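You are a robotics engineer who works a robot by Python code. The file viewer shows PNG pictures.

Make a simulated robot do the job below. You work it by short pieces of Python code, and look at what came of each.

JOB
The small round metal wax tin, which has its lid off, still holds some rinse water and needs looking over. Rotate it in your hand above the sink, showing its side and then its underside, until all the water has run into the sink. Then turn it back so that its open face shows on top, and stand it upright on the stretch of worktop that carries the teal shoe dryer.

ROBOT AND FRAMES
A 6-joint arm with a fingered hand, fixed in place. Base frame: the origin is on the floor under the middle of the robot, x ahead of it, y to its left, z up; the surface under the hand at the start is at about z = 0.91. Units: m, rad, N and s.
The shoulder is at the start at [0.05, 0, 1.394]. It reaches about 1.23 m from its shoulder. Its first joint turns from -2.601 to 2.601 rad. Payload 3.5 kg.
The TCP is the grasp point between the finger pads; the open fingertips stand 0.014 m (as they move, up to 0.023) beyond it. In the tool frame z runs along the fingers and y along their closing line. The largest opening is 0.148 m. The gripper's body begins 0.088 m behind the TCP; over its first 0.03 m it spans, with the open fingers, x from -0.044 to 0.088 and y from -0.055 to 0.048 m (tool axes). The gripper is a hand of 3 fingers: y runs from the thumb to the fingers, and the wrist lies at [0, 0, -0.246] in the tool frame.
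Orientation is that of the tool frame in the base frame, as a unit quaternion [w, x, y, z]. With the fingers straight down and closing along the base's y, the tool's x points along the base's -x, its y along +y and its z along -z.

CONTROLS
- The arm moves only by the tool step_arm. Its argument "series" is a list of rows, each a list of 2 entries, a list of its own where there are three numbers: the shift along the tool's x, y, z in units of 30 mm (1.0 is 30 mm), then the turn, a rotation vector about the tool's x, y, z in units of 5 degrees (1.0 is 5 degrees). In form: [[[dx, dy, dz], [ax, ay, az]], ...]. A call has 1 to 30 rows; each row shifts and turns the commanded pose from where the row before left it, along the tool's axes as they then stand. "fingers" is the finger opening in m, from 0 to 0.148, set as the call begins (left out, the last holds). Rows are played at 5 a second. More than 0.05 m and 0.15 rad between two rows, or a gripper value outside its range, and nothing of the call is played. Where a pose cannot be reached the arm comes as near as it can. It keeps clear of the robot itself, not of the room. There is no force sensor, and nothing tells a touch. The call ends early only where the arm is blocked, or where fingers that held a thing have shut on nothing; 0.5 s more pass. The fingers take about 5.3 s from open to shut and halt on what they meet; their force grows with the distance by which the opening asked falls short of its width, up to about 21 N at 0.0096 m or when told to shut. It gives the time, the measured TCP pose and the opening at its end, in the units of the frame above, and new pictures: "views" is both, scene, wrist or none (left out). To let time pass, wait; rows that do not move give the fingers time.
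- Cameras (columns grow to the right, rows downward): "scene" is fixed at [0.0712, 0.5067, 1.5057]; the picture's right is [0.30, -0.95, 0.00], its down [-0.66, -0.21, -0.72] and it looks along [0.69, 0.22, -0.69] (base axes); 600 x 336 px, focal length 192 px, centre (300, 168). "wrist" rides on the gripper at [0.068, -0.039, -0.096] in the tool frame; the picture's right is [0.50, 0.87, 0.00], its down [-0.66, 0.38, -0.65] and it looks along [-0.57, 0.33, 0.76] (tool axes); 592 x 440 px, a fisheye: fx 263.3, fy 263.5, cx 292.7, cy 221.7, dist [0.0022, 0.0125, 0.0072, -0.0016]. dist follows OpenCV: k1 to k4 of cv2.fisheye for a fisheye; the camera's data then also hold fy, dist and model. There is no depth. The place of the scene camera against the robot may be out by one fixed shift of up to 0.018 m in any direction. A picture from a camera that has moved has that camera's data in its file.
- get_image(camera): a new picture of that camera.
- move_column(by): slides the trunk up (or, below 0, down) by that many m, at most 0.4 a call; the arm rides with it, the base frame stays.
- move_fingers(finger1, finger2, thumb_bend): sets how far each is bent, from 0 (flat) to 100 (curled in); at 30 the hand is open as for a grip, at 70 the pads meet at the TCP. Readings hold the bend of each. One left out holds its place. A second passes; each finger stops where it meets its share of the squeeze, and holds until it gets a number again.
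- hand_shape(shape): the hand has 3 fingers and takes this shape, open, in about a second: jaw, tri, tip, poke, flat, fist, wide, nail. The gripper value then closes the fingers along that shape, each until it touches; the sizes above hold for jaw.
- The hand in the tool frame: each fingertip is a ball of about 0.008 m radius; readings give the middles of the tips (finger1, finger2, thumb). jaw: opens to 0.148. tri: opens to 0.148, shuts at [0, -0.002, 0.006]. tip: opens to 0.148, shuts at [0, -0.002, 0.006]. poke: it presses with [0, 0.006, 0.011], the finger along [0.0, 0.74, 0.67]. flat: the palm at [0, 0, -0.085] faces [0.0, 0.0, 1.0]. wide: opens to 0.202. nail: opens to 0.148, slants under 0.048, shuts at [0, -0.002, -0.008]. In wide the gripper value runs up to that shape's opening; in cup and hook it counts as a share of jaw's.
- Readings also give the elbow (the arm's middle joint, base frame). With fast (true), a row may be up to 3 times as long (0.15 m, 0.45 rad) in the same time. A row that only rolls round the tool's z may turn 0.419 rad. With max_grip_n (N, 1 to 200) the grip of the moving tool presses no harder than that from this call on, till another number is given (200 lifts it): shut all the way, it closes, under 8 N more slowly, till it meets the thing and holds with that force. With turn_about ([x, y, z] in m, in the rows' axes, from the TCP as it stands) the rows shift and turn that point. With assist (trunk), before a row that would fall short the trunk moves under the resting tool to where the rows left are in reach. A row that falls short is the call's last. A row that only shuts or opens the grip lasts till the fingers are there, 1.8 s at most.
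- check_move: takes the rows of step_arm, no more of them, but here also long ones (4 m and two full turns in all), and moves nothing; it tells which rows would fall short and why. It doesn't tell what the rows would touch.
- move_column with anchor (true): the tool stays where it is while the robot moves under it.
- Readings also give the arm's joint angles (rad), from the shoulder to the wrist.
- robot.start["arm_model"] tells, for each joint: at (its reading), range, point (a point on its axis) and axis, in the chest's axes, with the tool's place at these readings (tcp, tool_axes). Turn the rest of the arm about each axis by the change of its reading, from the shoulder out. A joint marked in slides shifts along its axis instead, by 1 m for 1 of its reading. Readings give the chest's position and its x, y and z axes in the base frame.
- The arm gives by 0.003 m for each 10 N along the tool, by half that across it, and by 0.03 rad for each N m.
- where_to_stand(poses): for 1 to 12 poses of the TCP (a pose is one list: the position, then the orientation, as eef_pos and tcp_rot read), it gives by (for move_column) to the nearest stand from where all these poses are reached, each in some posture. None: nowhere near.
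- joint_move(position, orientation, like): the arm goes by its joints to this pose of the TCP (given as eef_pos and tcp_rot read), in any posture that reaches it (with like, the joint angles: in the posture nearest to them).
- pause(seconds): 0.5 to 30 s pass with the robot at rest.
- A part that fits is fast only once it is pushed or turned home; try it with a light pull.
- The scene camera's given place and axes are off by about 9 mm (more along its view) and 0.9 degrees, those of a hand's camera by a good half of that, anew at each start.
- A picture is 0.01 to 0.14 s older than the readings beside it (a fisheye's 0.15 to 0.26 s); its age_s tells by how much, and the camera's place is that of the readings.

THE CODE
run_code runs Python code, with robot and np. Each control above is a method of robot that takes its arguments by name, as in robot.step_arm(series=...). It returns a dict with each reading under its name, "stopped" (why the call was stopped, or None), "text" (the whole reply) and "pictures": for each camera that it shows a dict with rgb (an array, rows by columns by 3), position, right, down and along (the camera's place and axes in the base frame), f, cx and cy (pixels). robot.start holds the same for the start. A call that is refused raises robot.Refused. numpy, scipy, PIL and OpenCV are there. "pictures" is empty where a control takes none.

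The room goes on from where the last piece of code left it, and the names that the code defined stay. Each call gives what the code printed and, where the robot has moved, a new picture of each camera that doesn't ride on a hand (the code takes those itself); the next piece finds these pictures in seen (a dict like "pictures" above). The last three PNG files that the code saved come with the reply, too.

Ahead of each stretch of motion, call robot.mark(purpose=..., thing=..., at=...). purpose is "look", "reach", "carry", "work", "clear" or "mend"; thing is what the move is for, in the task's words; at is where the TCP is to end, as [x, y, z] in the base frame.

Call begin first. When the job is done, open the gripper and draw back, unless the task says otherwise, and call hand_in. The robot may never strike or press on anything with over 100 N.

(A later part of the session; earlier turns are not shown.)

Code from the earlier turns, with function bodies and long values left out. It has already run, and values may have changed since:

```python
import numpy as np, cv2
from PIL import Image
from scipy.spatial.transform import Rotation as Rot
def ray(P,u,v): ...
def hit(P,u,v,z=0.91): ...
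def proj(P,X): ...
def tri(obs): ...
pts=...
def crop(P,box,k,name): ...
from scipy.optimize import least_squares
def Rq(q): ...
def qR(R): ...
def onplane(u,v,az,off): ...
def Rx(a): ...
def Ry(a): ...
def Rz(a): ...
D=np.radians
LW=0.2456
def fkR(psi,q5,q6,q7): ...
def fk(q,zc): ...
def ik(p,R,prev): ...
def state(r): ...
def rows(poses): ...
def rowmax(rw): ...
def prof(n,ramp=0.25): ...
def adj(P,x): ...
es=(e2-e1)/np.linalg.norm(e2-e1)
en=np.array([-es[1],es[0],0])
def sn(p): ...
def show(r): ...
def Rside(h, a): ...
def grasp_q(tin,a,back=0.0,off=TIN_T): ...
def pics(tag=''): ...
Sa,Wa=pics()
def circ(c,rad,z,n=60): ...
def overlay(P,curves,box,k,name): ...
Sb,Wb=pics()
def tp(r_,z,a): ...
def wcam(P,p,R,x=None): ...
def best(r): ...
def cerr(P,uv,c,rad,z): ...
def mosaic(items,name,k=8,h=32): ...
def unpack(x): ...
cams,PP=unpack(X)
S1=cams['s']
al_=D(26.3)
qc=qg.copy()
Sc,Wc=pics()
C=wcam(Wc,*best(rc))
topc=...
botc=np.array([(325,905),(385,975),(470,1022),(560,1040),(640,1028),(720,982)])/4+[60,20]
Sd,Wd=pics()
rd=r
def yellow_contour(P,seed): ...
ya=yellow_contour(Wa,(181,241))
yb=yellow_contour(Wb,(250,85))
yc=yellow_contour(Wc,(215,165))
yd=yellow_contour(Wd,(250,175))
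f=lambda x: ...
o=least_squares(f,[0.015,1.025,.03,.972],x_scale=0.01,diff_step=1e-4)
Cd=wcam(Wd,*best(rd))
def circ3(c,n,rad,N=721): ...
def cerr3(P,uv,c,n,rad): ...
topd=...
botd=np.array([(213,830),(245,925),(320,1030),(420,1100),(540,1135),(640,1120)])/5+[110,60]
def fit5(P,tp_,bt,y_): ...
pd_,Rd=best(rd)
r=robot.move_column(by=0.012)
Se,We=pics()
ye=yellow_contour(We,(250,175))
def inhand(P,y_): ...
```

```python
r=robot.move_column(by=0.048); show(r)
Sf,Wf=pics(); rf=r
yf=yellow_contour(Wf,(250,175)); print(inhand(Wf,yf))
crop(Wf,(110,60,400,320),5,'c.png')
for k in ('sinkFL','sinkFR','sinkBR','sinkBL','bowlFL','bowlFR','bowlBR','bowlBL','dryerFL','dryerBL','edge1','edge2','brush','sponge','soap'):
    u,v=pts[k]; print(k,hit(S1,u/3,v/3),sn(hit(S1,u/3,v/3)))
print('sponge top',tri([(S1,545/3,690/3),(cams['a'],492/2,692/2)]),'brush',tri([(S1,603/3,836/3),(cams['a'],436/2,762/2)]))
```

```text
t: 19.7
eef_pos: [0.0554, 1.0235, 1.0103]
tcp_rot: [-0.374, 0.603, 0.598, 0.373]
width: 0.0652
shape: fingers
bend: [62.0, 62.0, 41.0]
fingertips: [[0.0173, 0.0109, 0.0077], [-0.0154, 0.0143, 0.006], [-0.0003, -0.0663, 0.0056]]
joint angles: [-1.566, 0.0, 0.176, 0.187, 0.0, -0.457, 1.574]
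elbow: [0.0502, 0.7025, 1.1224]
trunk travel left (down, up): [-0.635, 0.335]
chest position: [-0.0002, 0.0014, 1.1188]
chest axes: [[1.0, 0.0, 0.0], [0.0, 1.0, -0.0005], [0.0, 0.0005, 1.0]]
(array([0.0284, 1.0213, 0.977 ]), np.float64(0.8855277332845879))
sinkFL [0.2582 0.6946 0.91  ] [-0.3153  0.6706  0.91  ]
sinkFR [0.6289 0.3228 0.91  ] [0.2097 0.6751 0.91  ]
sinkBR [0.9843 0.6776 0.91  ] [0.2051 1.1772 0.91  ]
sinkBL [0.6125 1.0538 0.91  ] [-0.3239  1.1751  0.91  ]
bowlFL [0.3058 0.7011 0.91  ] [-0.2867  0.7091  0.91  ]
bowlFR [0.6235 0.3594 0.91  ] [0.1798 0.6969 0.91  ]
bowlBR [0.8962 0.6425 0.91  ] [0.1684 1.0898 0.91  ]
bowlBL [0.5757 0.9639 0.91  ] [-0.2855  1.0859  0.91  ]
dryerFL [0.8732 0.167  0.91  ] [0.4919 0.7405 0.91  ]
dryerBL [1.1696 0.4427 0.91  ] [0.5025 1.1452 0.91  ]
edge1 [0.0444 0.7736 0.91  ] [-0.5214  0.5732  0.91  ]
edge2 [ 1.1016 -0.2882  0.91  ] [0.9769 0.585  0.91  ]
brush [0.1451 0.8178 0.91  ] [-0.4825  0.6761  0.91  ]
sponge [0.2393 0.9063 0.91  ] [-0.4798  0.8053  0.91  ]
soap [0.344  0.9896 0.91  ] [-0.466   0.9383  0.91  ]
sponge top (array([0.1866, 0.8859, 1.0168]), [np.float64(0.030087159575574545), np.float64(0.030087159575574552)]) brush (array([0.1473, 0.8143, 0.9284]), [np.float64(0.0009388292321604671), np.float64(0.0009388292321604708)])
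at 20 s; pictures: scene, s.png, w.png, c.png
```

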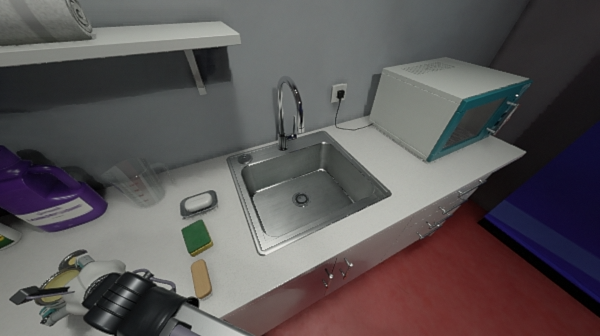

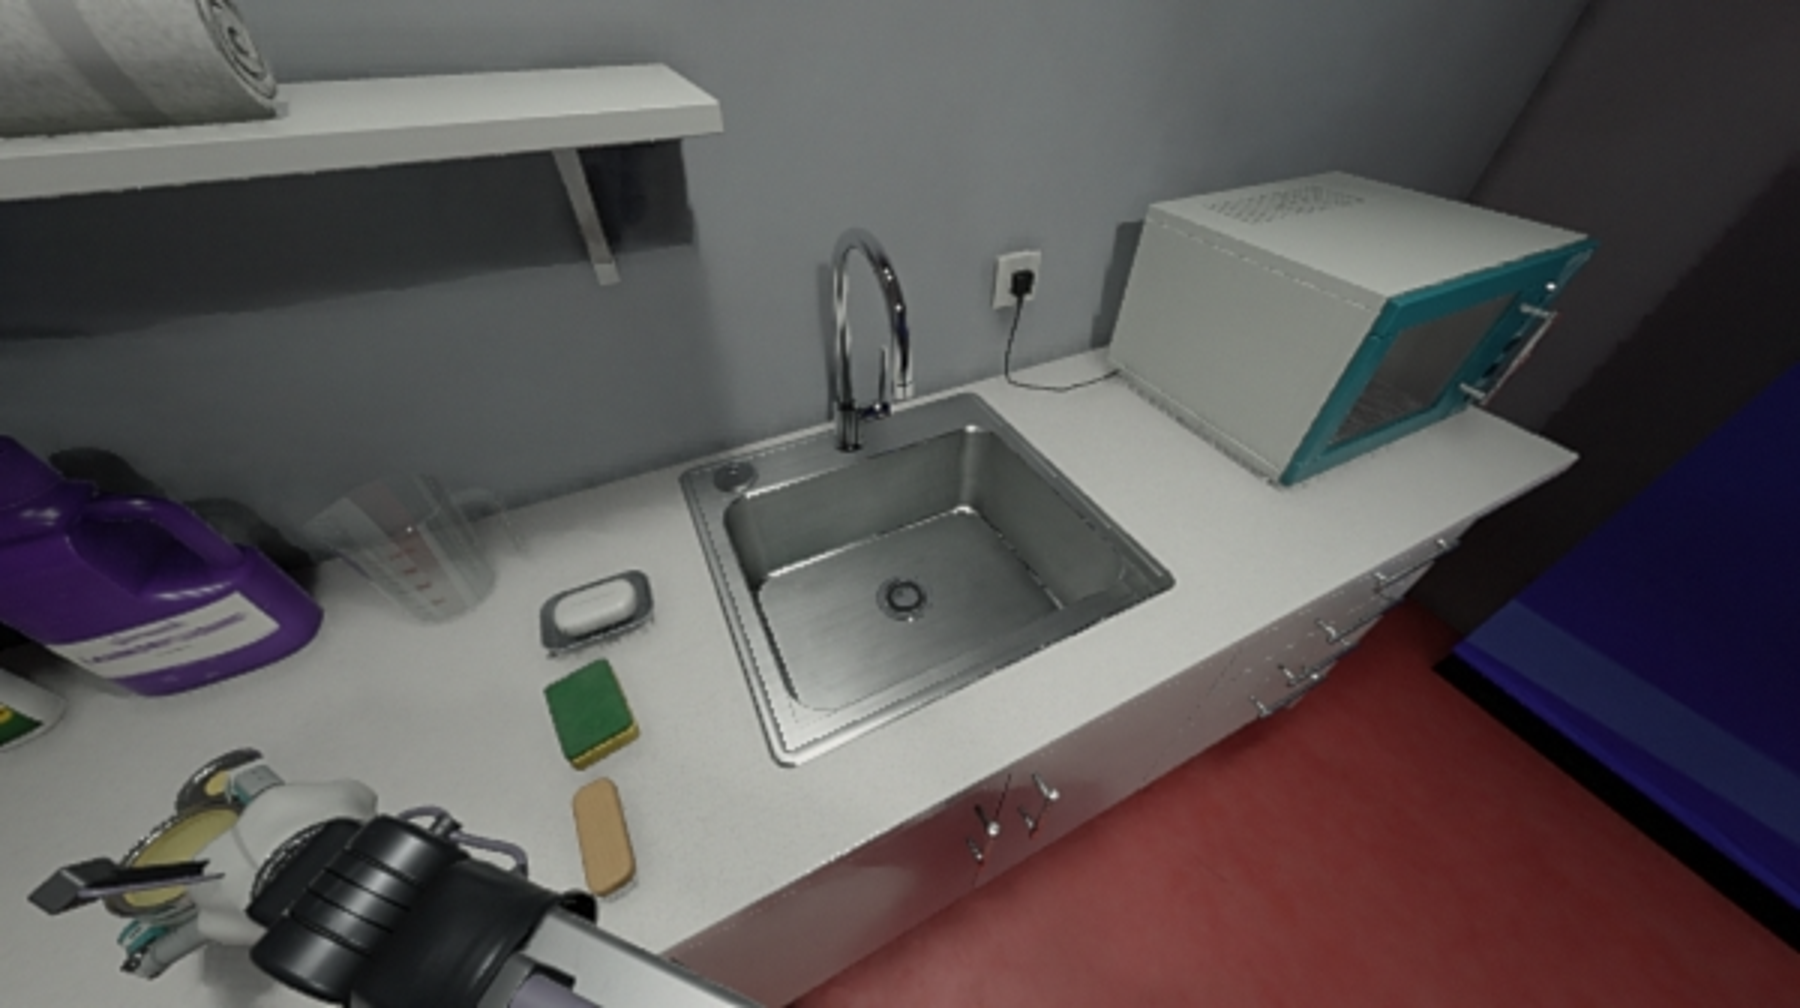

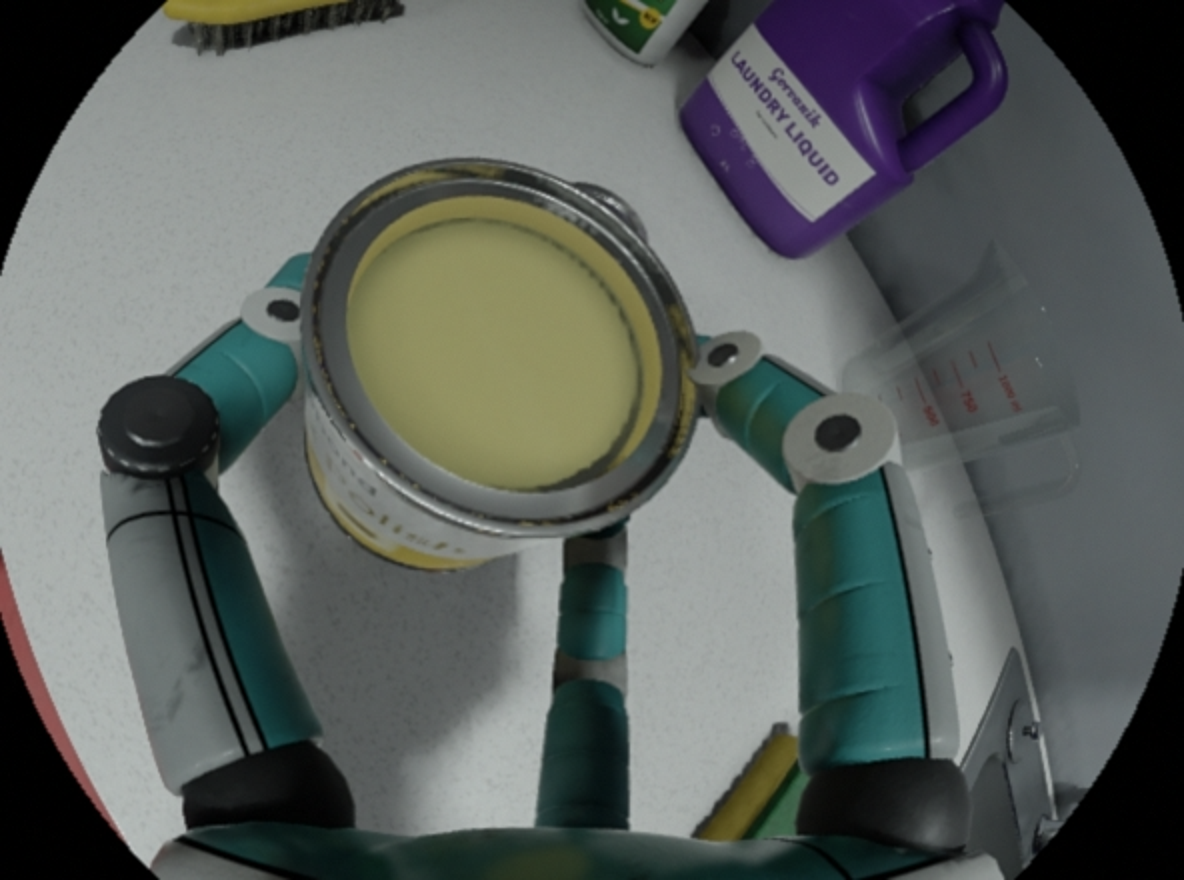

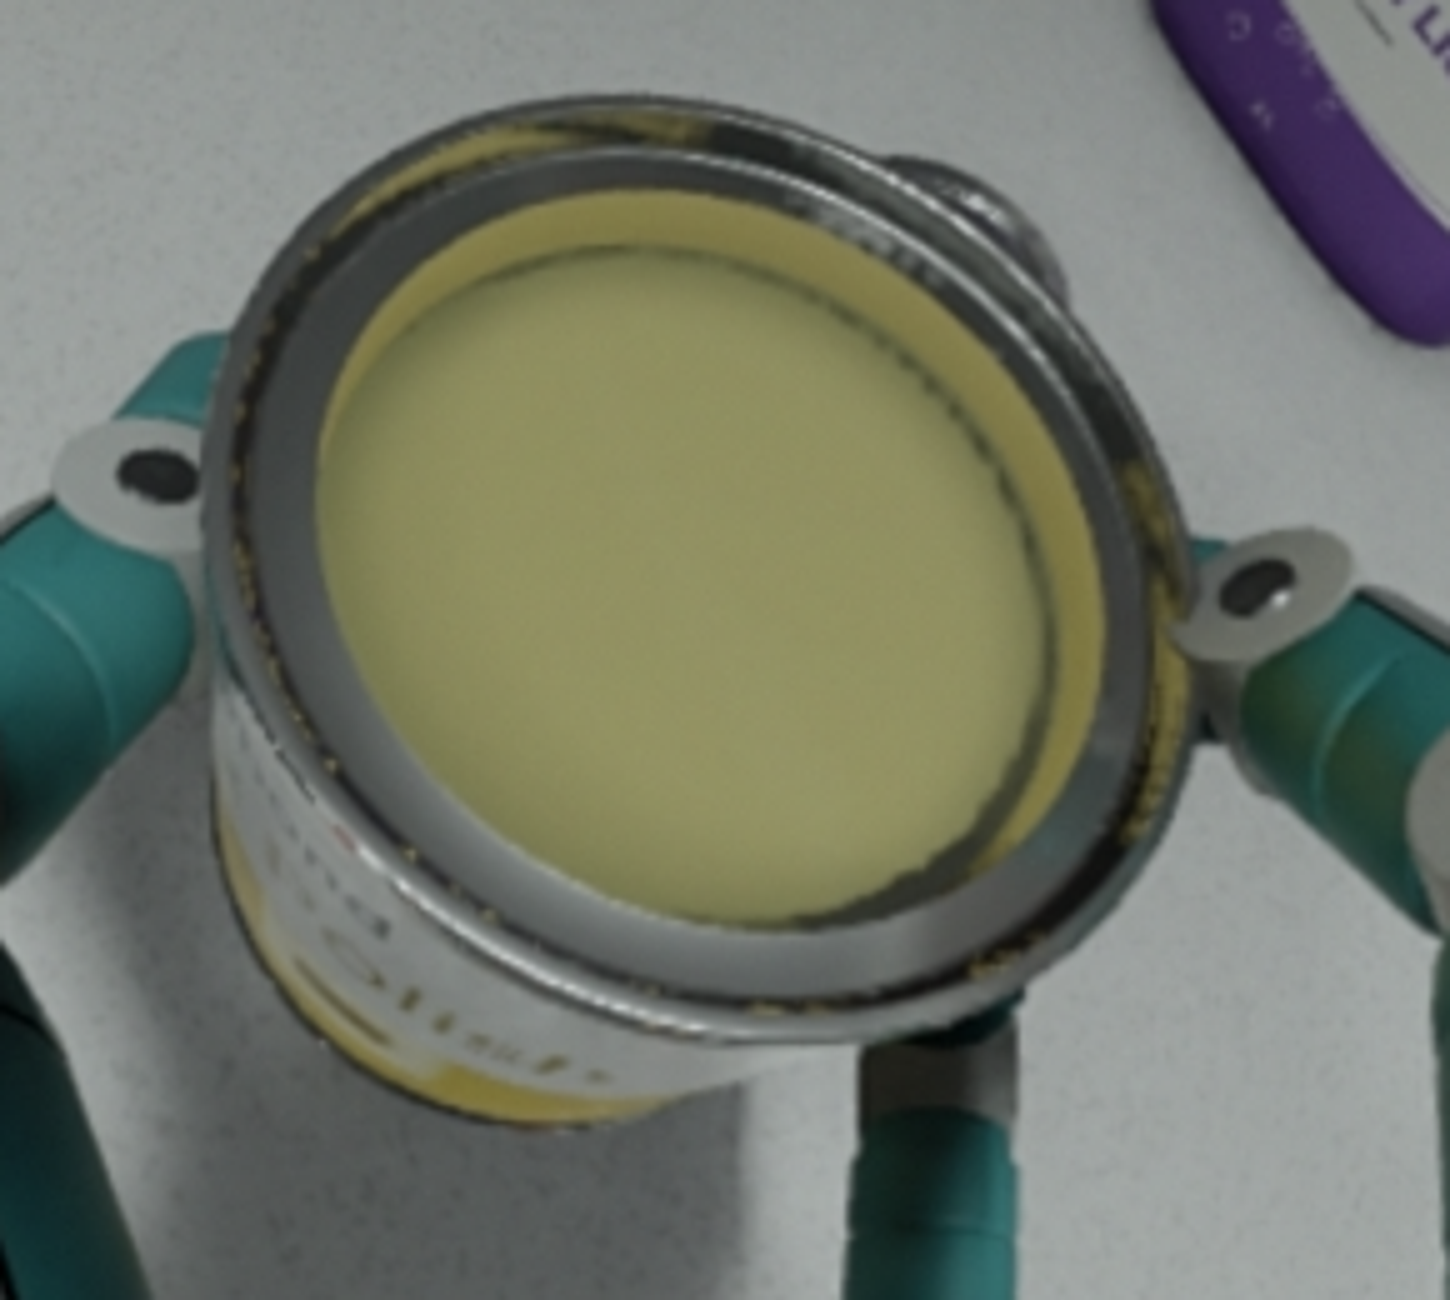

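```python
print('sponge',tri([(S1,568/3,760/3),(cams['a'],497/2,694/2)]))
ct=Rd.T@(np.array([0.029,1.022,0.943])-pd_); nt=Rd.T@np.array([0,0,1.]); print(ct,nt)
zw=1.1195
def xy(s,n): return (s*es+n*en)[:2]
def pose_at(c,R):
    p=np.r_[c-(R@ct)[:2],zw+LW*R[2,2]]; return p,R
def sm(t): t=np.clip(t,0,1); return t*t*(3-2*t)
def turn(th):
    dl=D(3); be=D(52-30*sm(th/150))
    a=np.array([-np.sin(dl),np.cos(dl),0])
    R=Rot.from_rotvec(a*D(th)).as_matrix()@Rside(dl+np.pi/2-be,al_)
    k=sm((th-70)/100)
    return pose_at(xy(-0.155-0.01*k,0.86-0.025*k),R)
sph=[(ct,.052),((0,0,-.11),.056),((0,0,-.17),.05),((0,0,-.2456),.07),((.072,-.042,-.10),.028),((0,-.068,-.05),.018),((0,-.066,0),.012),((.041,.024,-.04),.018),((-.041,.024,-.04),.018)]
tap=np.array([np.r_[xy(-0.059,0.931),z] for z in np.linspace(1.12,1.2,6)]+[np.r_[xy(-0.059,1.03-0.1*np.cos(a)),1.19+0.1*np.sin(a)] for a in np.linspace(0,np.pi,15)])
def clear(p,R):
    dt=9;dr=9
    for c,rad in sph:
        X_=p+R@np.array(c); dt=min(dt,np.linalg.norm(tap-X_,axis=1).min()-rad-.013)
        s,n,z=sn(X_); ins=max(0,min(s+.286,.17-s,n-.709,1.086-n)); dr=min(dr,np.hypot(ins,max(0,z-.915))-rad)
    return round(dt,3),round(dr,3)
qq=qc.copy()
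for th in range(0,181,15):
    p,R=turn(th); qq,_=ik(p,R,qq); c=p+R@ct; v=S1['position']-c
    print(th,np.degrees(qq[[0,2,3,4]]).round(0),qq[1].round(3),sn(c),clear(p,R),np.degrees(np.arccos((R@nt)[2])).round(0),np.degrees(np.arccos(-(R@nt)@v/np.linalg.norm(v))).round(0))
pA,RA=fk(qc,zw); cA=(pA+RA@ct)[:2]; pB,RB=turn(0); cB=(pB+RB@ct)[:2]
carry=[]
for t in prof(24,0.45):
    carry.append(pose_at(cA+(cB-cA)*t,Rside(qc[0]+(D(3+90-52)-qc[0])*t,al_)))
rw=rows(carry); print(rowmax(rw),np.abs(np.diff(np.array([p for p,_ in carry]),2,axis=0)).max()/0.04); print(robot.check_move(series=rw)['text'])
```

```text
sponge (array([0.1907, 0.8888, 0.9313]), [np.float64(0.0012684444315277739), np.float64(0.0012684444315277687)])
[-0.0069 -0.0256  0.0022] [ 0.8997  0.0027 -0.4366]
0 [ 61. -34. -32. 129.] 0.63 [-0.155   0.86    1.0035] (np.float64(0.085), np.float64(0.098)) 0.0 135.0
15 [ 58. -12. -39. 118.] 0.649 [-0.155   0.86    0.9675] (np.float64(0.1), np.float64(0.082)) 15.0 123.0
30 [ 54.   7. -47. 108.] 0.673 [-0.155  0.86   0.945] (np.float64(0.074), np.float64(0.077)) 30.0 110.0
45 [ 50.  23. -56. 103.] 0.702 [-0.155   0.86    0.9397] (np.float64(0.053), np.float64(0.079)) 45.0 96.0
60 [ 47.  37. -66. 102.] 0.733 [-0.155   0.86    0.9526] (np.float64(0.037), np.float64(0.083)) 60.0 81.0
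75 [ 44.  49. -76. 104.] 0.761 [-0.1551  0.8598  0.9819] (np.float64(0.025), np.float64(0.093)) 75.0 65.0
90 [ 42.  61. -83. 110.] 0.778 [-0.156   0.8574  1.0232] (np.float64(0.014), np.float64(0.114)) 90.0 48.0
105 [ 41.  73. -87. 118.] 0.783 [-0.1578  0.853   1.0704] (np.float64(0.003), np.float64(0.147)) 105.0 33.0
120 [ 41.  84. -88. 128.] 0.777 [-0.16    0.8475  1.117 ] (np.float64(-0.004), np.float64(0.151)) 120.0 20.0
135 [ 41.  94. -86. 139.] 0.762 [-0.1622  0.842   1.1581] (np.float64(0.001), np.float64(0.152)) 135.0 19.0
150 [ 42. 103. -83. 150.] 0.743 [-0.164   0.8376  1.1908] (np.float64(0.018), np.float64(0.146)) 150.0 30.0
165 [ 43. 110. -78. 161.] 0.724 [-0.1649  0.8352  1.2164] (np.float64(0.042), np.float64(0.141)) 165.0 45.0
180 [ 45. 118. -73. 171.] 0.702 [-0.165   0.835   1.2355] (np.float64(0.056), np.float64(0.137)) 180.0 60.0
(np.float64(0.03551697582889588), np.float64(0.05265126699917573)) 0.10621653351603841
every row is in reach
fingertips at the last pose, as now bent (base frame): [[0.541, 0.696, 1.022], [0.532, 0.684, 0.992], [0.483, 0.749, 1.007]]
at 20 s; pictures: scene
```

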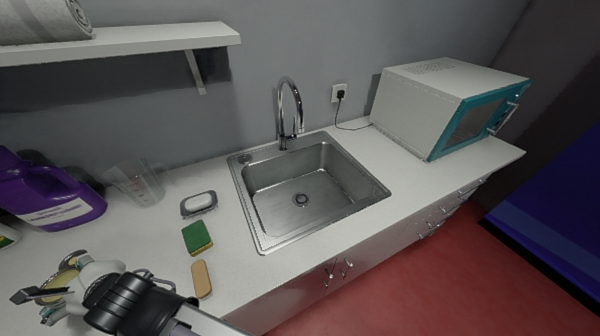

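```python
DL=-10
def turn(th):
    dl=D(DL); be=D(52-52*sm(th/170))
    a=np.array([-np.sin(dl),np.cos(dl),0])
    R=Rot.from_rotvec(a*D(th)).as_matrix()@Rside(dl+np.pi/2-be,al_)
    k=sm((th-45)/90)
    return pose_at(xy(-0.01+0.055*k,0.845-0.015*k),R)
qq=qc.copy()
for th in range(0,181,15):
    p,R=turn(th); qq,_=ik(p,R,qq); c=p+R@ct; v=S1['position']-c
    print(th,np.degrees(qq[[0,2,3,4]]).round(0),qq[1].round(3),sn(c),np.array(clear(p,R)),sn(p-LW*R[:,2])[:2],np.degrees(np.arccos(-(R@nt)@v/np.linalg.norm(v))).round(0))
pA,RA=fk(qc,zw); cA=(pA+RA@ct)[:2]; pB,RB=turn(0); cB=(pB+RB@ct)[:2]
carry=[pose_at(cA+(cB-cA)*t,Rside(qc[0]+(D(DL+90-52)-qc[0])*t,al_)) for t in prof(30,0.45)]
print(np.array([clear(*c_) for c_ in carry]).min(0))
rw=rows(carry); print(rowmax(rw),np.abs(np.diff(np.array([p for p,_ in carry]),2,axis=0)).max()/0.04); print(robot.check_move(series=rw)['text'])
print(robot.check_move(series=rows(carry[::5]+[turn(t) for t in range(10,181,10)]))['text'])
```

```text
0 [ 52. -40. -35. 136.] 0.598 [-0.01    0.845   1.0035] [0.088 0.087] [-0.0473  0.6276] 132.0
15 [ 49. -17. -39. 124.] 0.614 [-0.01    0.845   0.9677] [0.088 0.065] [-0.0143  0.6474] 120.0
30 [ 45.   5. -46. 112.] 0.635 [-0.01    0.845   0.9467] [0.092 0.057] [0.0319 0.6705] 107.0
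45 [ 40.  24. -55. 104.] 0.661 [-0.01    0.845   0.9451] [0.104 0.057] [0.0849 0.6944] 92.0
60 [ 36.  40. -64. 100.] 0.688 [-0.0059  0.8439  0.9647] [0.112 0.063] [0.1409 0.7152] 76.0
75 [ 32.  55. -74. 100.] 0.711 [0.0043 0.8411 1.0032] [0.095 0.081] [0.1939 0.7288] 59.0
90 [ 28.  69. -81. 105.] 0.726 [0.0175 0.8375 1.0549] [0.072 0.107] [0.2345 0.7334] 41.0
105 [ 27.  82. -83. 112.] 0.727 [0.0307 0.8339 1.1114] [0.068 0.133] [0.2564 0.7285] 24.0
120 [ 26.  94. -82. 121.] 0.715 [0.0409 0.8311 1.1636] [0.076 0.134] [0.2571 0.7153] 12.0
135 [ 27. 105. -76. 130.] 0.692 [0.045  0.83   1.2041] [0.08  0.134] [0.2378 0.6968] 20.0
150 [ 29. 113. -68. 138.] 0.663 [0.045  0.83   1.2289] [0.082 0.134] [0.2074 0.6759] 36.0
165 [ 31. 120. -60. 147.] 0.636 [0.045 0.83  1.238] [0.083 0.134] [0.1771 0.6551] 51.0
180 [ 33. 124. -52. 157.] 0.612 [0.045  0.83   1.2355] [0.083 0.134] [0.1516 0.6369] 65.0
[0.084 0.037]
(np.float64(0.03538665452943033), np.float64(0.053366359267903916)) 0.08129044212888246
every row is in reach
fingertips at the last pose, as now bent (base frame): [[0.627, 0.574, 1.021], [0.615, 0.564, 0.992], [0.583, 0.639, 1.007]]
every row is in reach
fingertips at the last pose, as now bent (base frame): [[0.591, 0.571, 1.216], [0.585, 0.556, 1.245], [0.666, 0.548, 1.23]]
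at 20 s; pictures: scene
```

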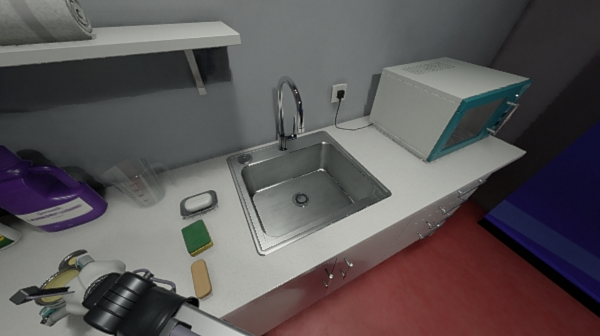

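```python
robot.mark(purpose='carry',thing='wax tin',at=(carry[-1][0]-[0,0,0.035]).round(3).tolist())
r=robot.step_arm(series=rw); show(r); print(carry[-1][0],qR(carry[-1][1]))
w_=robot.get_image(camera='wrist')['pictures']['wrist']; ih=inhand(w_,yellow_contour(w_,(250,175))); print(ih)
if r['stopped'] is None and np.linalg.norm(ih[0]-[0.0284,1.0213,0.977])<0.003:
    r=robot.move_column(by=-0.035); show(r); zw-=0.035
Sg,Wg=pics(); rg=r
```

```text
t: 26.8
eef_pos: [0.6104, 0.5776, 1.0119]
tcp_rot: [-0.127, 0.824, 0.208, 0.512]
width: 0.0651
shape: fingers
bend: [62.0, 62.0, 41.0]
fingertips: [[0.0173, 0.0109, 0.0077], [-0.0154, 0.0143, 0.006], [-0.0003, -0.0663, 0.0056]]
joint angles: [-0.915, 0.0, 0.075, 0.084, -0.696, -0.616, 2.363]
elbow: [0.3535, 0.3963, 1.1206]
joints allow a turn about the tool's z of: [0.524, -5.236]
trunk travel left (down, up): [-0.635, 0.335]
chest position: [0.0, 0.0011, 1.1187]
chest axes: [[1.0, 0.0, -0.0002], [0.0, 1.0, -0.0003], [0.0002, 0.0003, 1.0]]
[0.6095 0.5765 1.0107] [-0.12766152290357607, 0.8242007378494716, 0.20549632390988476, 0.5120224020078126]
(array([0.0287, 1.021 , 0.9772]), np.float64(0.24690437857333966))
t: 28.2
eef_pos: [0.6091, 0.5776, 0.9752]
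tcp_rot: [-0.128, 0.824, 0.205, 0.512]
width: 0.0651
shape: fingers
bend: [62.0, 62.0, 41.0]
fingertips: [[0.0173, 0.0109, 0.0077], [-0.0154, 0.0143, 0.006], [-0.0003, -0.0663, 0.0056]]
joint angles: [-0.915, 0.0, 0.073, 0.084, -0.695, -0.613, 2.367]
elbow: [0.3547, 0.394, 1.0842]
trunk travel left (down, up): [-0.6, 0.37]
chest position: [0.0014, -0.0005, 1.0835]
chest axes: [[1.0, 0.0, -0.0002], [0.0, 1.0, -0.0003], [0.0002, 0.0003, 1.0]]
at 29 s; pictures: scene, s.png, w.png
```

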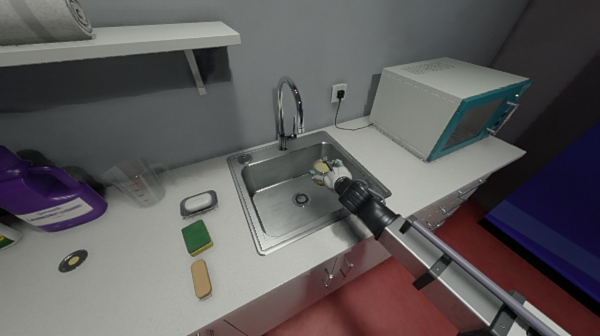

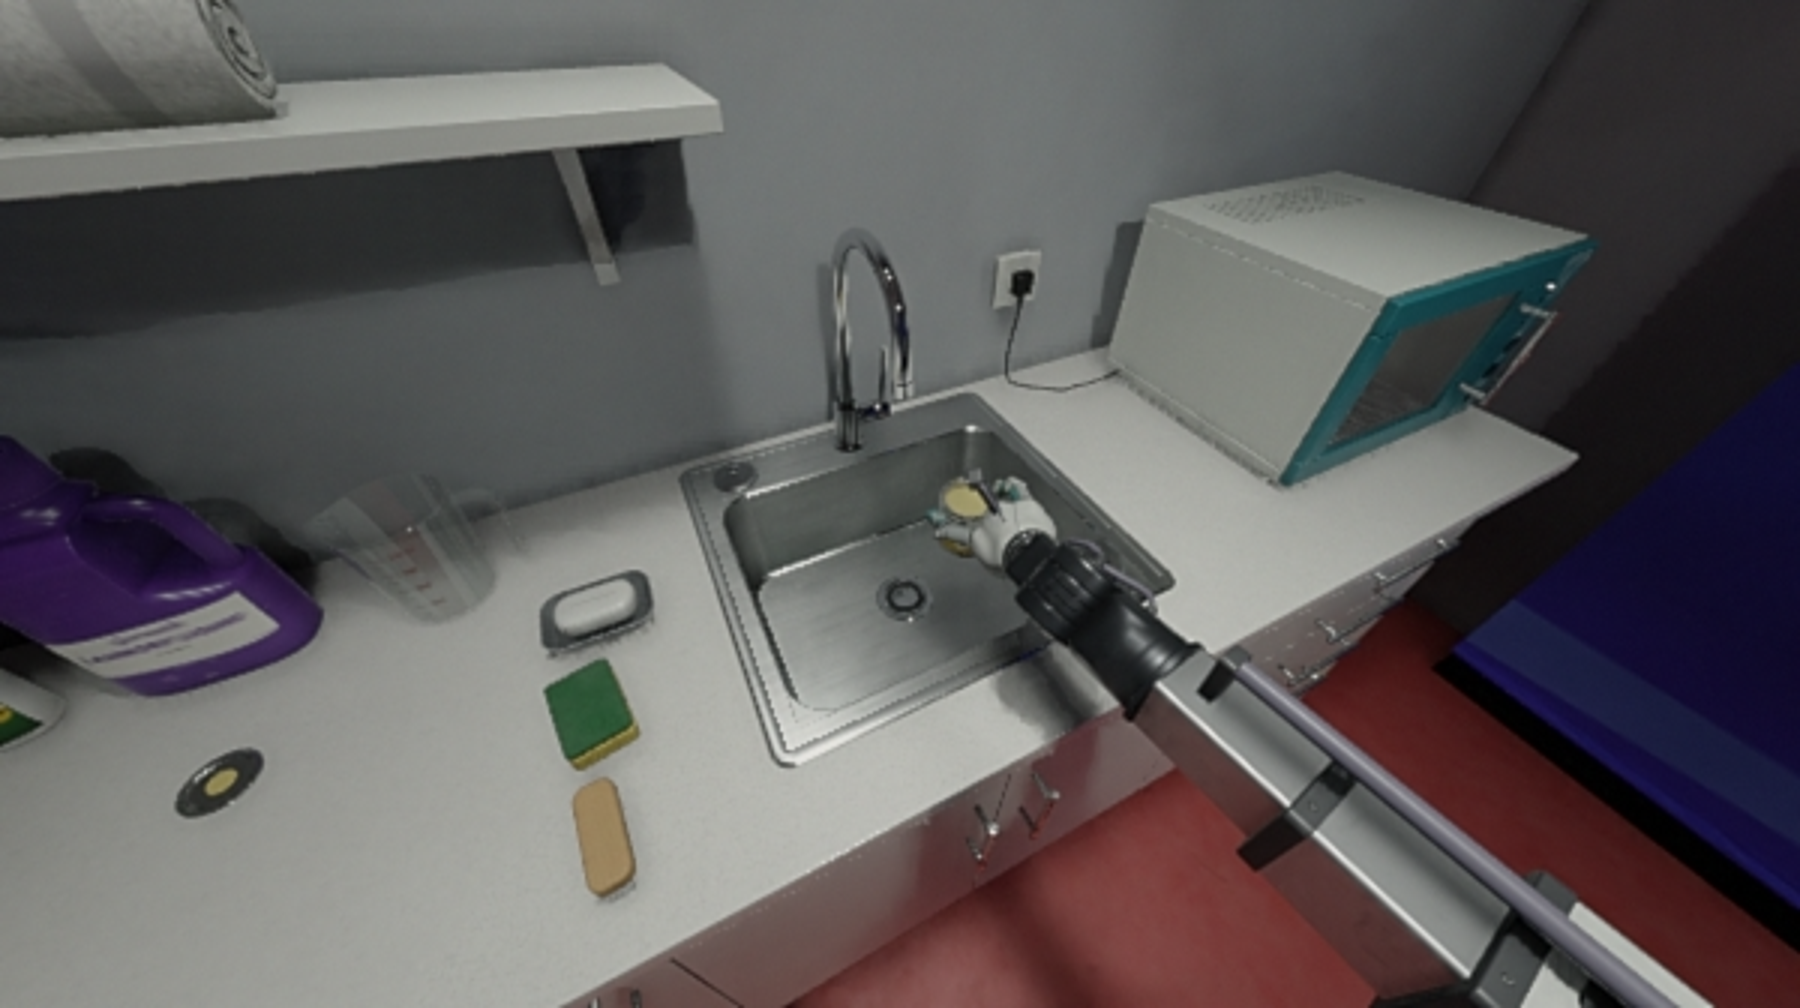

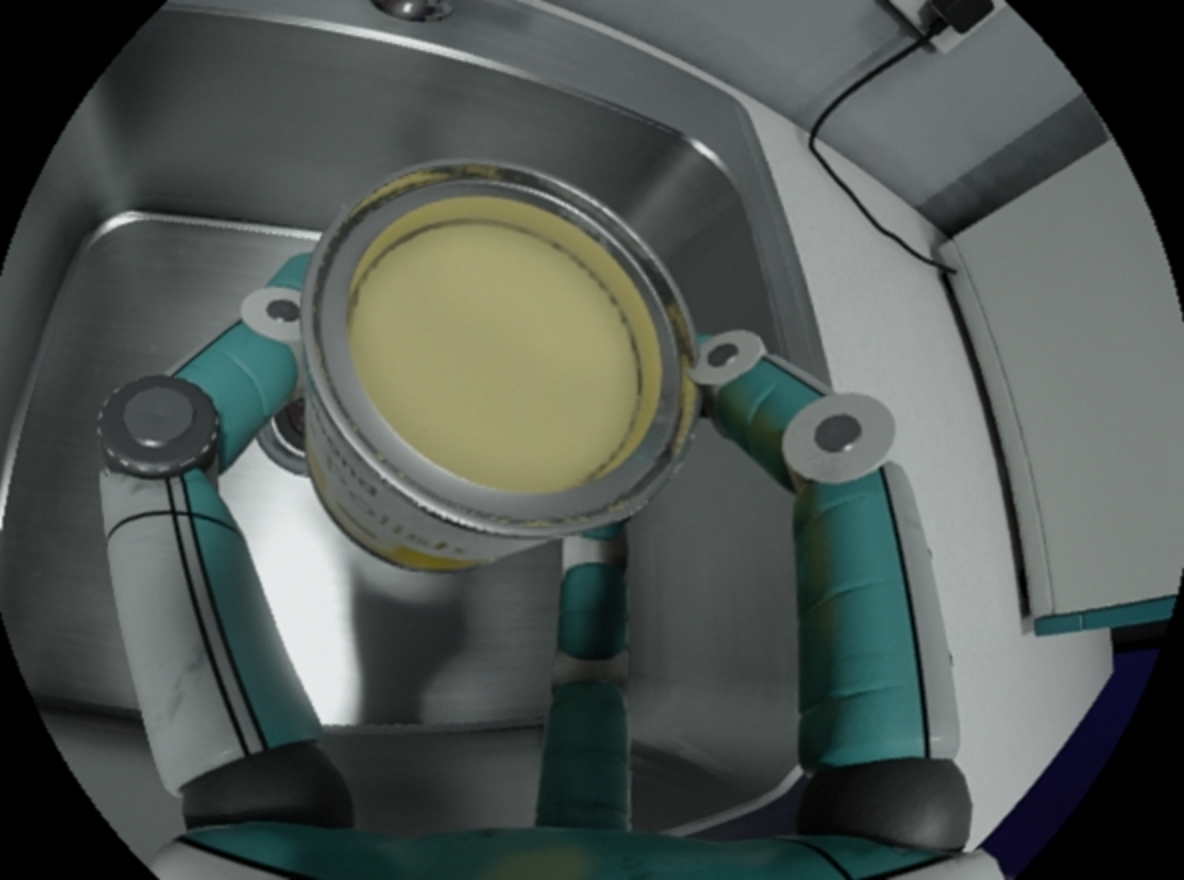

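```python
print(np.array([clear(*turn(t)) for t in range(0,181,5)]).min(0))
robot.mark(purpose='work',thing='wax tin',at=turn(90)[0].round(3).tolist())
path=[turn(45*t) for t in prof(16,0.3)]
rw=rows(path); print(rowmax(rw))
r=robot.step_arm(series=rw,views='both'); show(r); print(path[-1][0],qR(path[-1][1]))
Sh,Wh=r['pictures']['scene'],r['pictures']['wrist']
crop(Sh,(240,110,420,260),7,'c.png'); crop(Wh,(0,0,592,440),2,'w.png')
print(inhand(Wh,yellow_contour(Wh,(250,175))))
```

```text
[0.073 0.035]
(np.float64(0.009259824092805473), np.float64(0.06507692910433018))
t: 32.2
eef_pos: [0.6129, 0.5798, 0.9019]
tcp_rot: [-0.309, 0.923, 0.153, 0.174]
width: 0.0651
shape: fingers
bend: [62.0, 62.0, 41.0]
fingertips: [[0.0175, 0.0121, 0.0076], [-0.0154, 0.0143, 0.006], [-0.0003, -0.0663, 0.0056]]
joint angles: [-0.7, 0.0, 0.106, 0.115, 0.417, -0.958, 1.806]
elbow: [0.4808, 0.3621, 1.0844]
joints allow a turn about the tool's z of: [1.047, -4.712]
trunk travel left (down, up): [-0.6, 0.37]
chest position: [0.0005, 0.0002, 1.0857]
chest axes: [[1.0, 0.0, -0.0003], [0.0, 1.0, -0.0003], [0.0003, 0.0003, 1.0]]
[0.6121 0.5789 0.9014] [-0.3098141013420899, 0.9216827835537054, 0.1526633690815529, 0.17666342250436678]
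(array([0.0328, 1.0286, 0.9705]), np.float64(4.895821045576373))
at 32 s; pictures: scene, c.png, w.png
```

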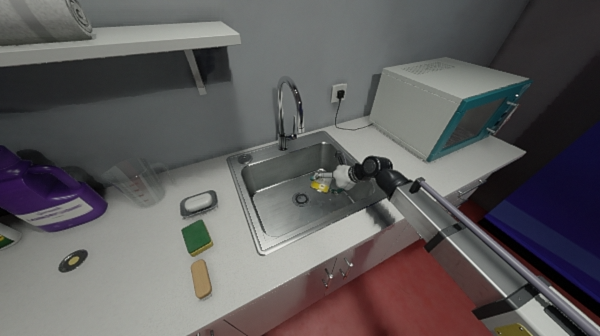

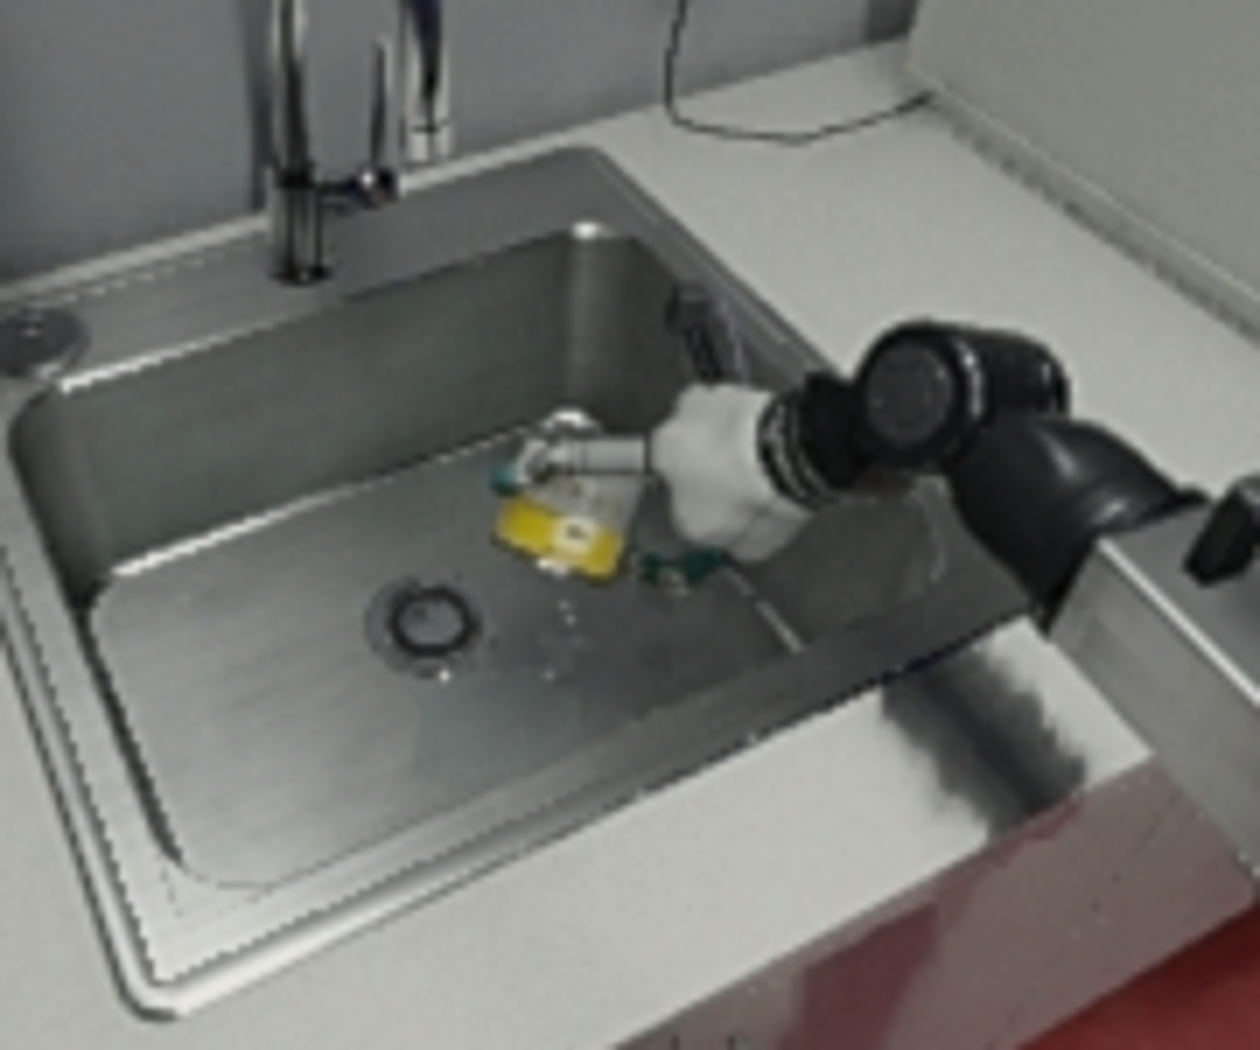

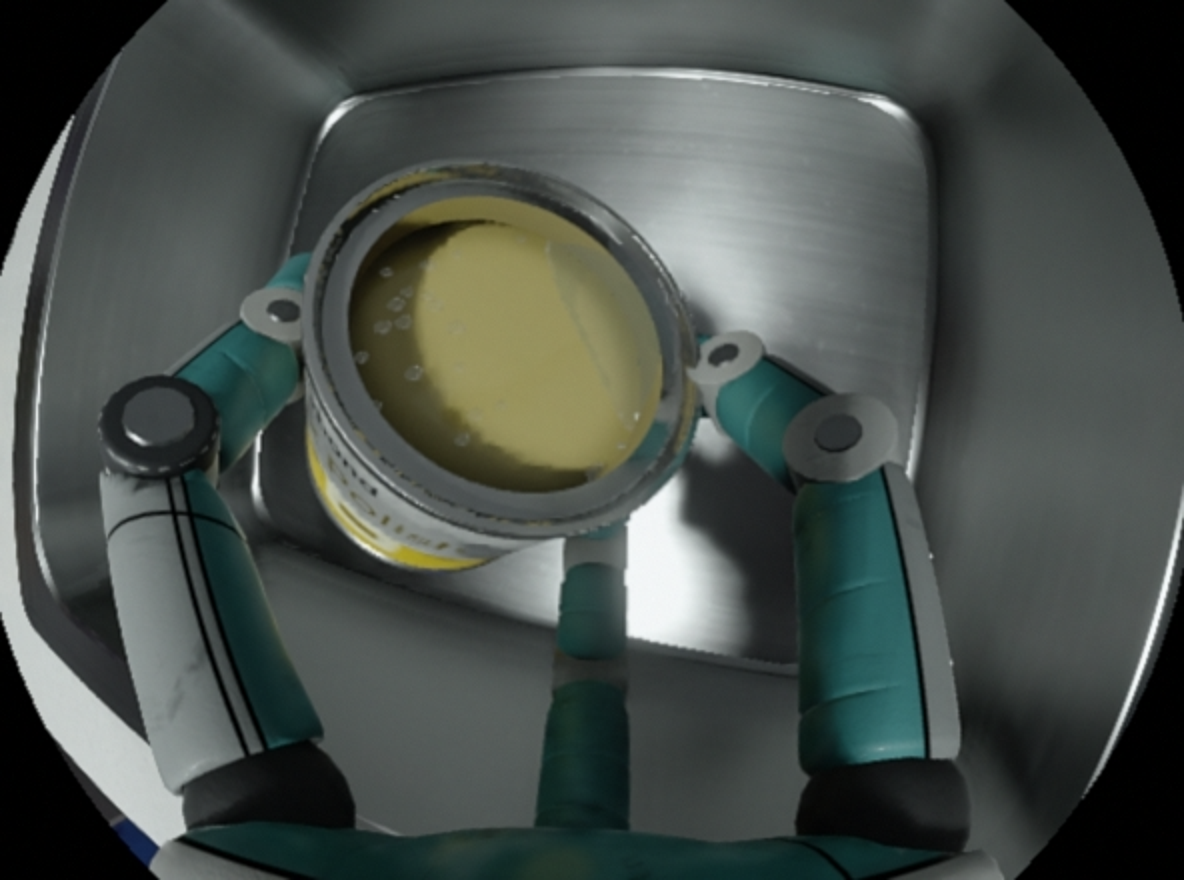

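```python
path=[turn(45+45*t) for t in prof(14,0.3)]
rw=rows(path)+[[[0,0,0],[0,0,0]]]*8; print(rowmax(rw))
r=robot.step_arm(series=rw,views='both'); show(r); print(path[-1][0],qR(path[-1][1]))
Si,Wi=r['pictures']['scene'],r['pictures']['wrist']
def wview(P):
    im=np.array(Image.fromarray(P['rgb']).resize((1184,880),Image.BICUBIC))
    for u,v in np.r_[topd,botd]*2: cv2.circle(im,(int(u),int(v)),2,(255,0,0),-1)
    Image.fromarray(im).save('w.png')
crop(Si,(240,80,440,260),6,'c.png'); wview(Wi)
```

```text
(np.float64(0.012753023493611163), np.float64(0.07861687661349145))
t: 39.8
eef_pos: [0.6155, 0.5631, 0.9956]
tcp_rot: [-0.547, 0.823, 0.051, -0.145]
width: 0.0651
shape: fingers
bend: [62.0, 63.0, 41.0]
fingertips: [[0.0175, 0.012, 0.0086], [-0.0166, 0.0144, 0.0071], [-0.0002, -0.0664, 0.0052]]
joint angles: [-0.497, 0.0, 0.14, 0.147, 1.197, -1.407, 1.834]
elbow: [0.6004, 0.2955, 1.0843]
joints allow a turn about the tool's z of: [1.047, -4.712]
trunk travel left (down, up): [-0.6, 0.37]
chest position: [0.0006, 0.0003, 1.0842]
chest axes: [[1.0, 0.0, -0.0002], [0.0, 1.0, -0.0003], [0.0002, 0.0003, 1.0]]
[0.6158 0.5633 0.996 ] [-0.5470085641637329, 0.8230659619692938, 0.05285714079013352, -0.14335332450482025]
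at 40 s; pictures: scene, c.png, w.png
```

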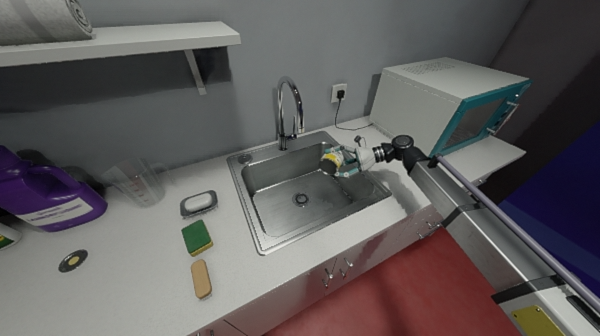

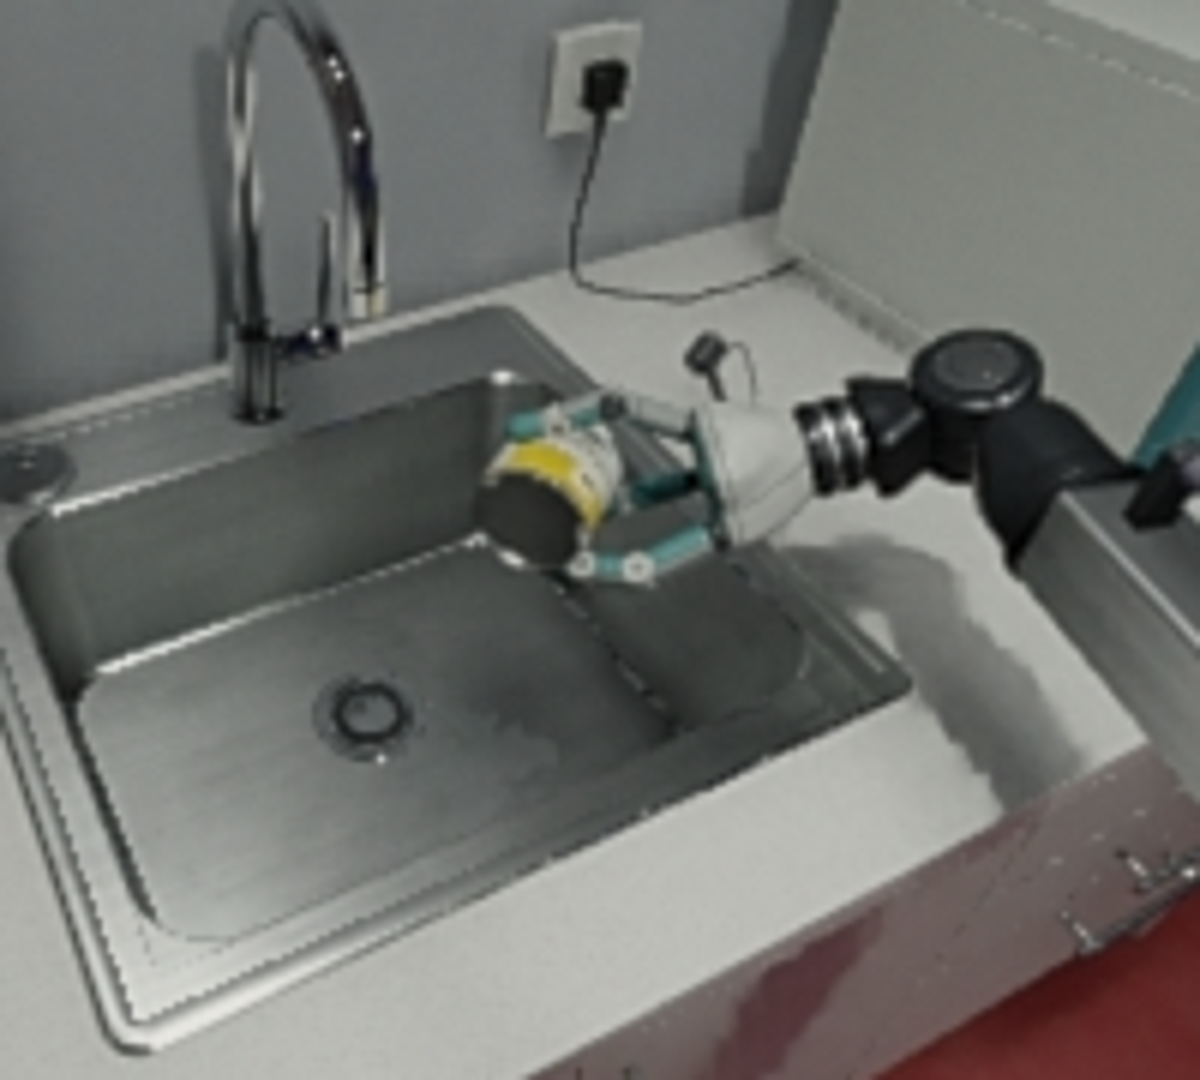

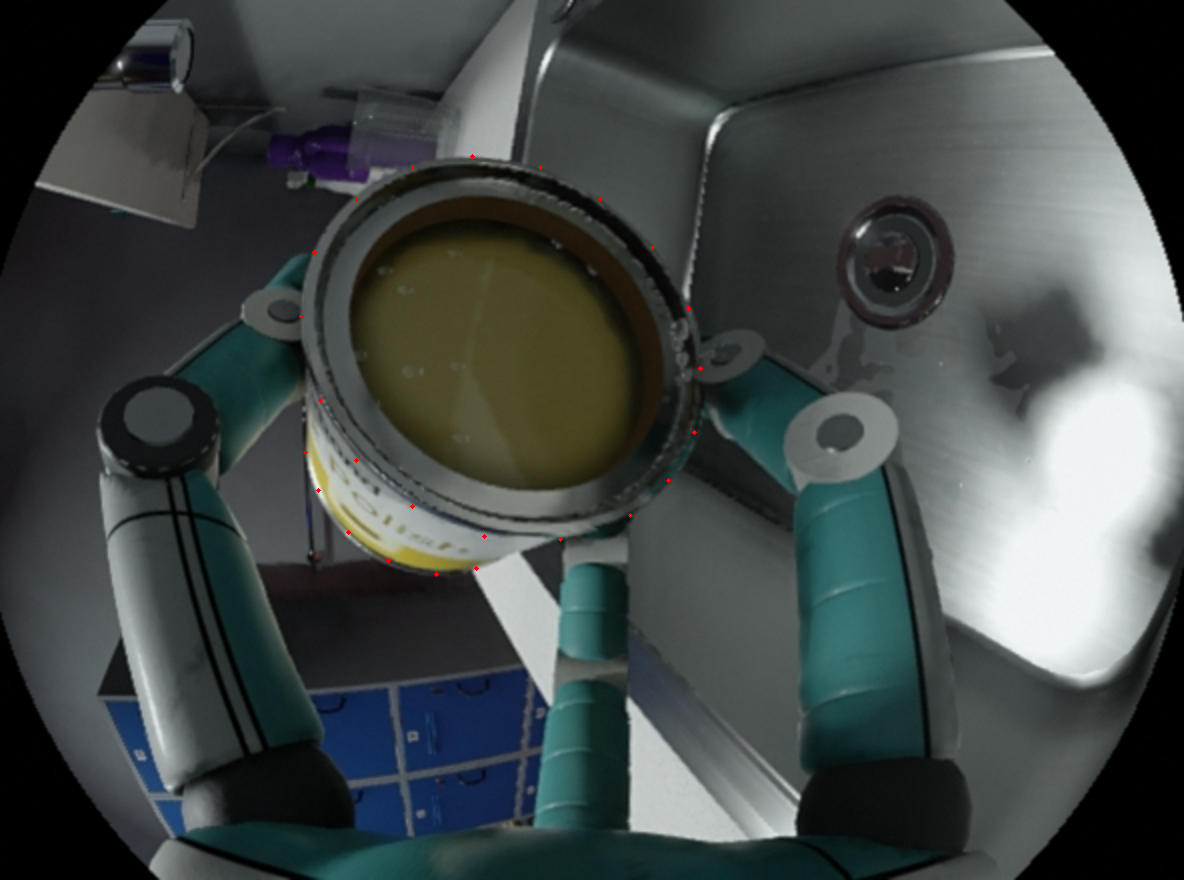

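```python
robot.mark(purpose='work',thing='wax tin',at=turn(180)[0].round(3).tolist())
path=[turn(90+90*t) for t in prof(22,0.3)]
rw=rows(path)+[[[0,0,0],[0,0,0]]]*8; print(rowmax(rw))
r=robot.step_arm(series=rw); show(r); print(path[-1][0],qR(path[-1][1]))
r=robot.pause(seconds=1.5)
Sj=robot.get_image(camera='scene')['pictures']['scene']; Wj=robot.get_image(camera='wrist')['pictures']['wrist']
p,R=best(r); print(sn(p+R@ct),R@nt)
crop(Sj,(250,50,450,230),6,'c.png'); wview(Wj)
```

```text
(np.float64(0.01863651636821411), np.float64(0.09867655154372103))
t: 45.9
eef_pos: [0.6002, 0.5548, 1.1936]
tcp_rot: [0.649, -0.342, 0.405, 0.545]
width: 0.0651
shape: fingers
bend: [62.0, 63.0, 41.0]
fingertips: [[0.0175, 0.012, 0.0086], [-0.015, 0.0151, 0.0068], [-0.0002, -0.0664, 0.0052]]
joint angles: [-0.583, 0.0, 0.082, 0.091, 2.161, -0.908, 2.749]
elbow: [0.4767, 0.2815, 1.0842]
joints allow a turn about the tool's z of: [0.175, -5.76]
trunk travel left (down, up): [-0.6, 0.37]
chest position: [0.0011, 0.0006, 1.0869]
chest axes: [[1.0, 0.0, -0.0002], [0.0, 1.0, -0.0003], [0.0002, 0.0003, 1.0]]
[0.5992 0.5544 1.1933] [0.6507030569611698, -0.3391972642770818, 0.4042395583003398, 0.5460046951020461]
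[0.045  0.8308 1.2013] [-0.0005  0.0018 -1.    ]
at 47 s; pictures: scene, c.png, w.png
```

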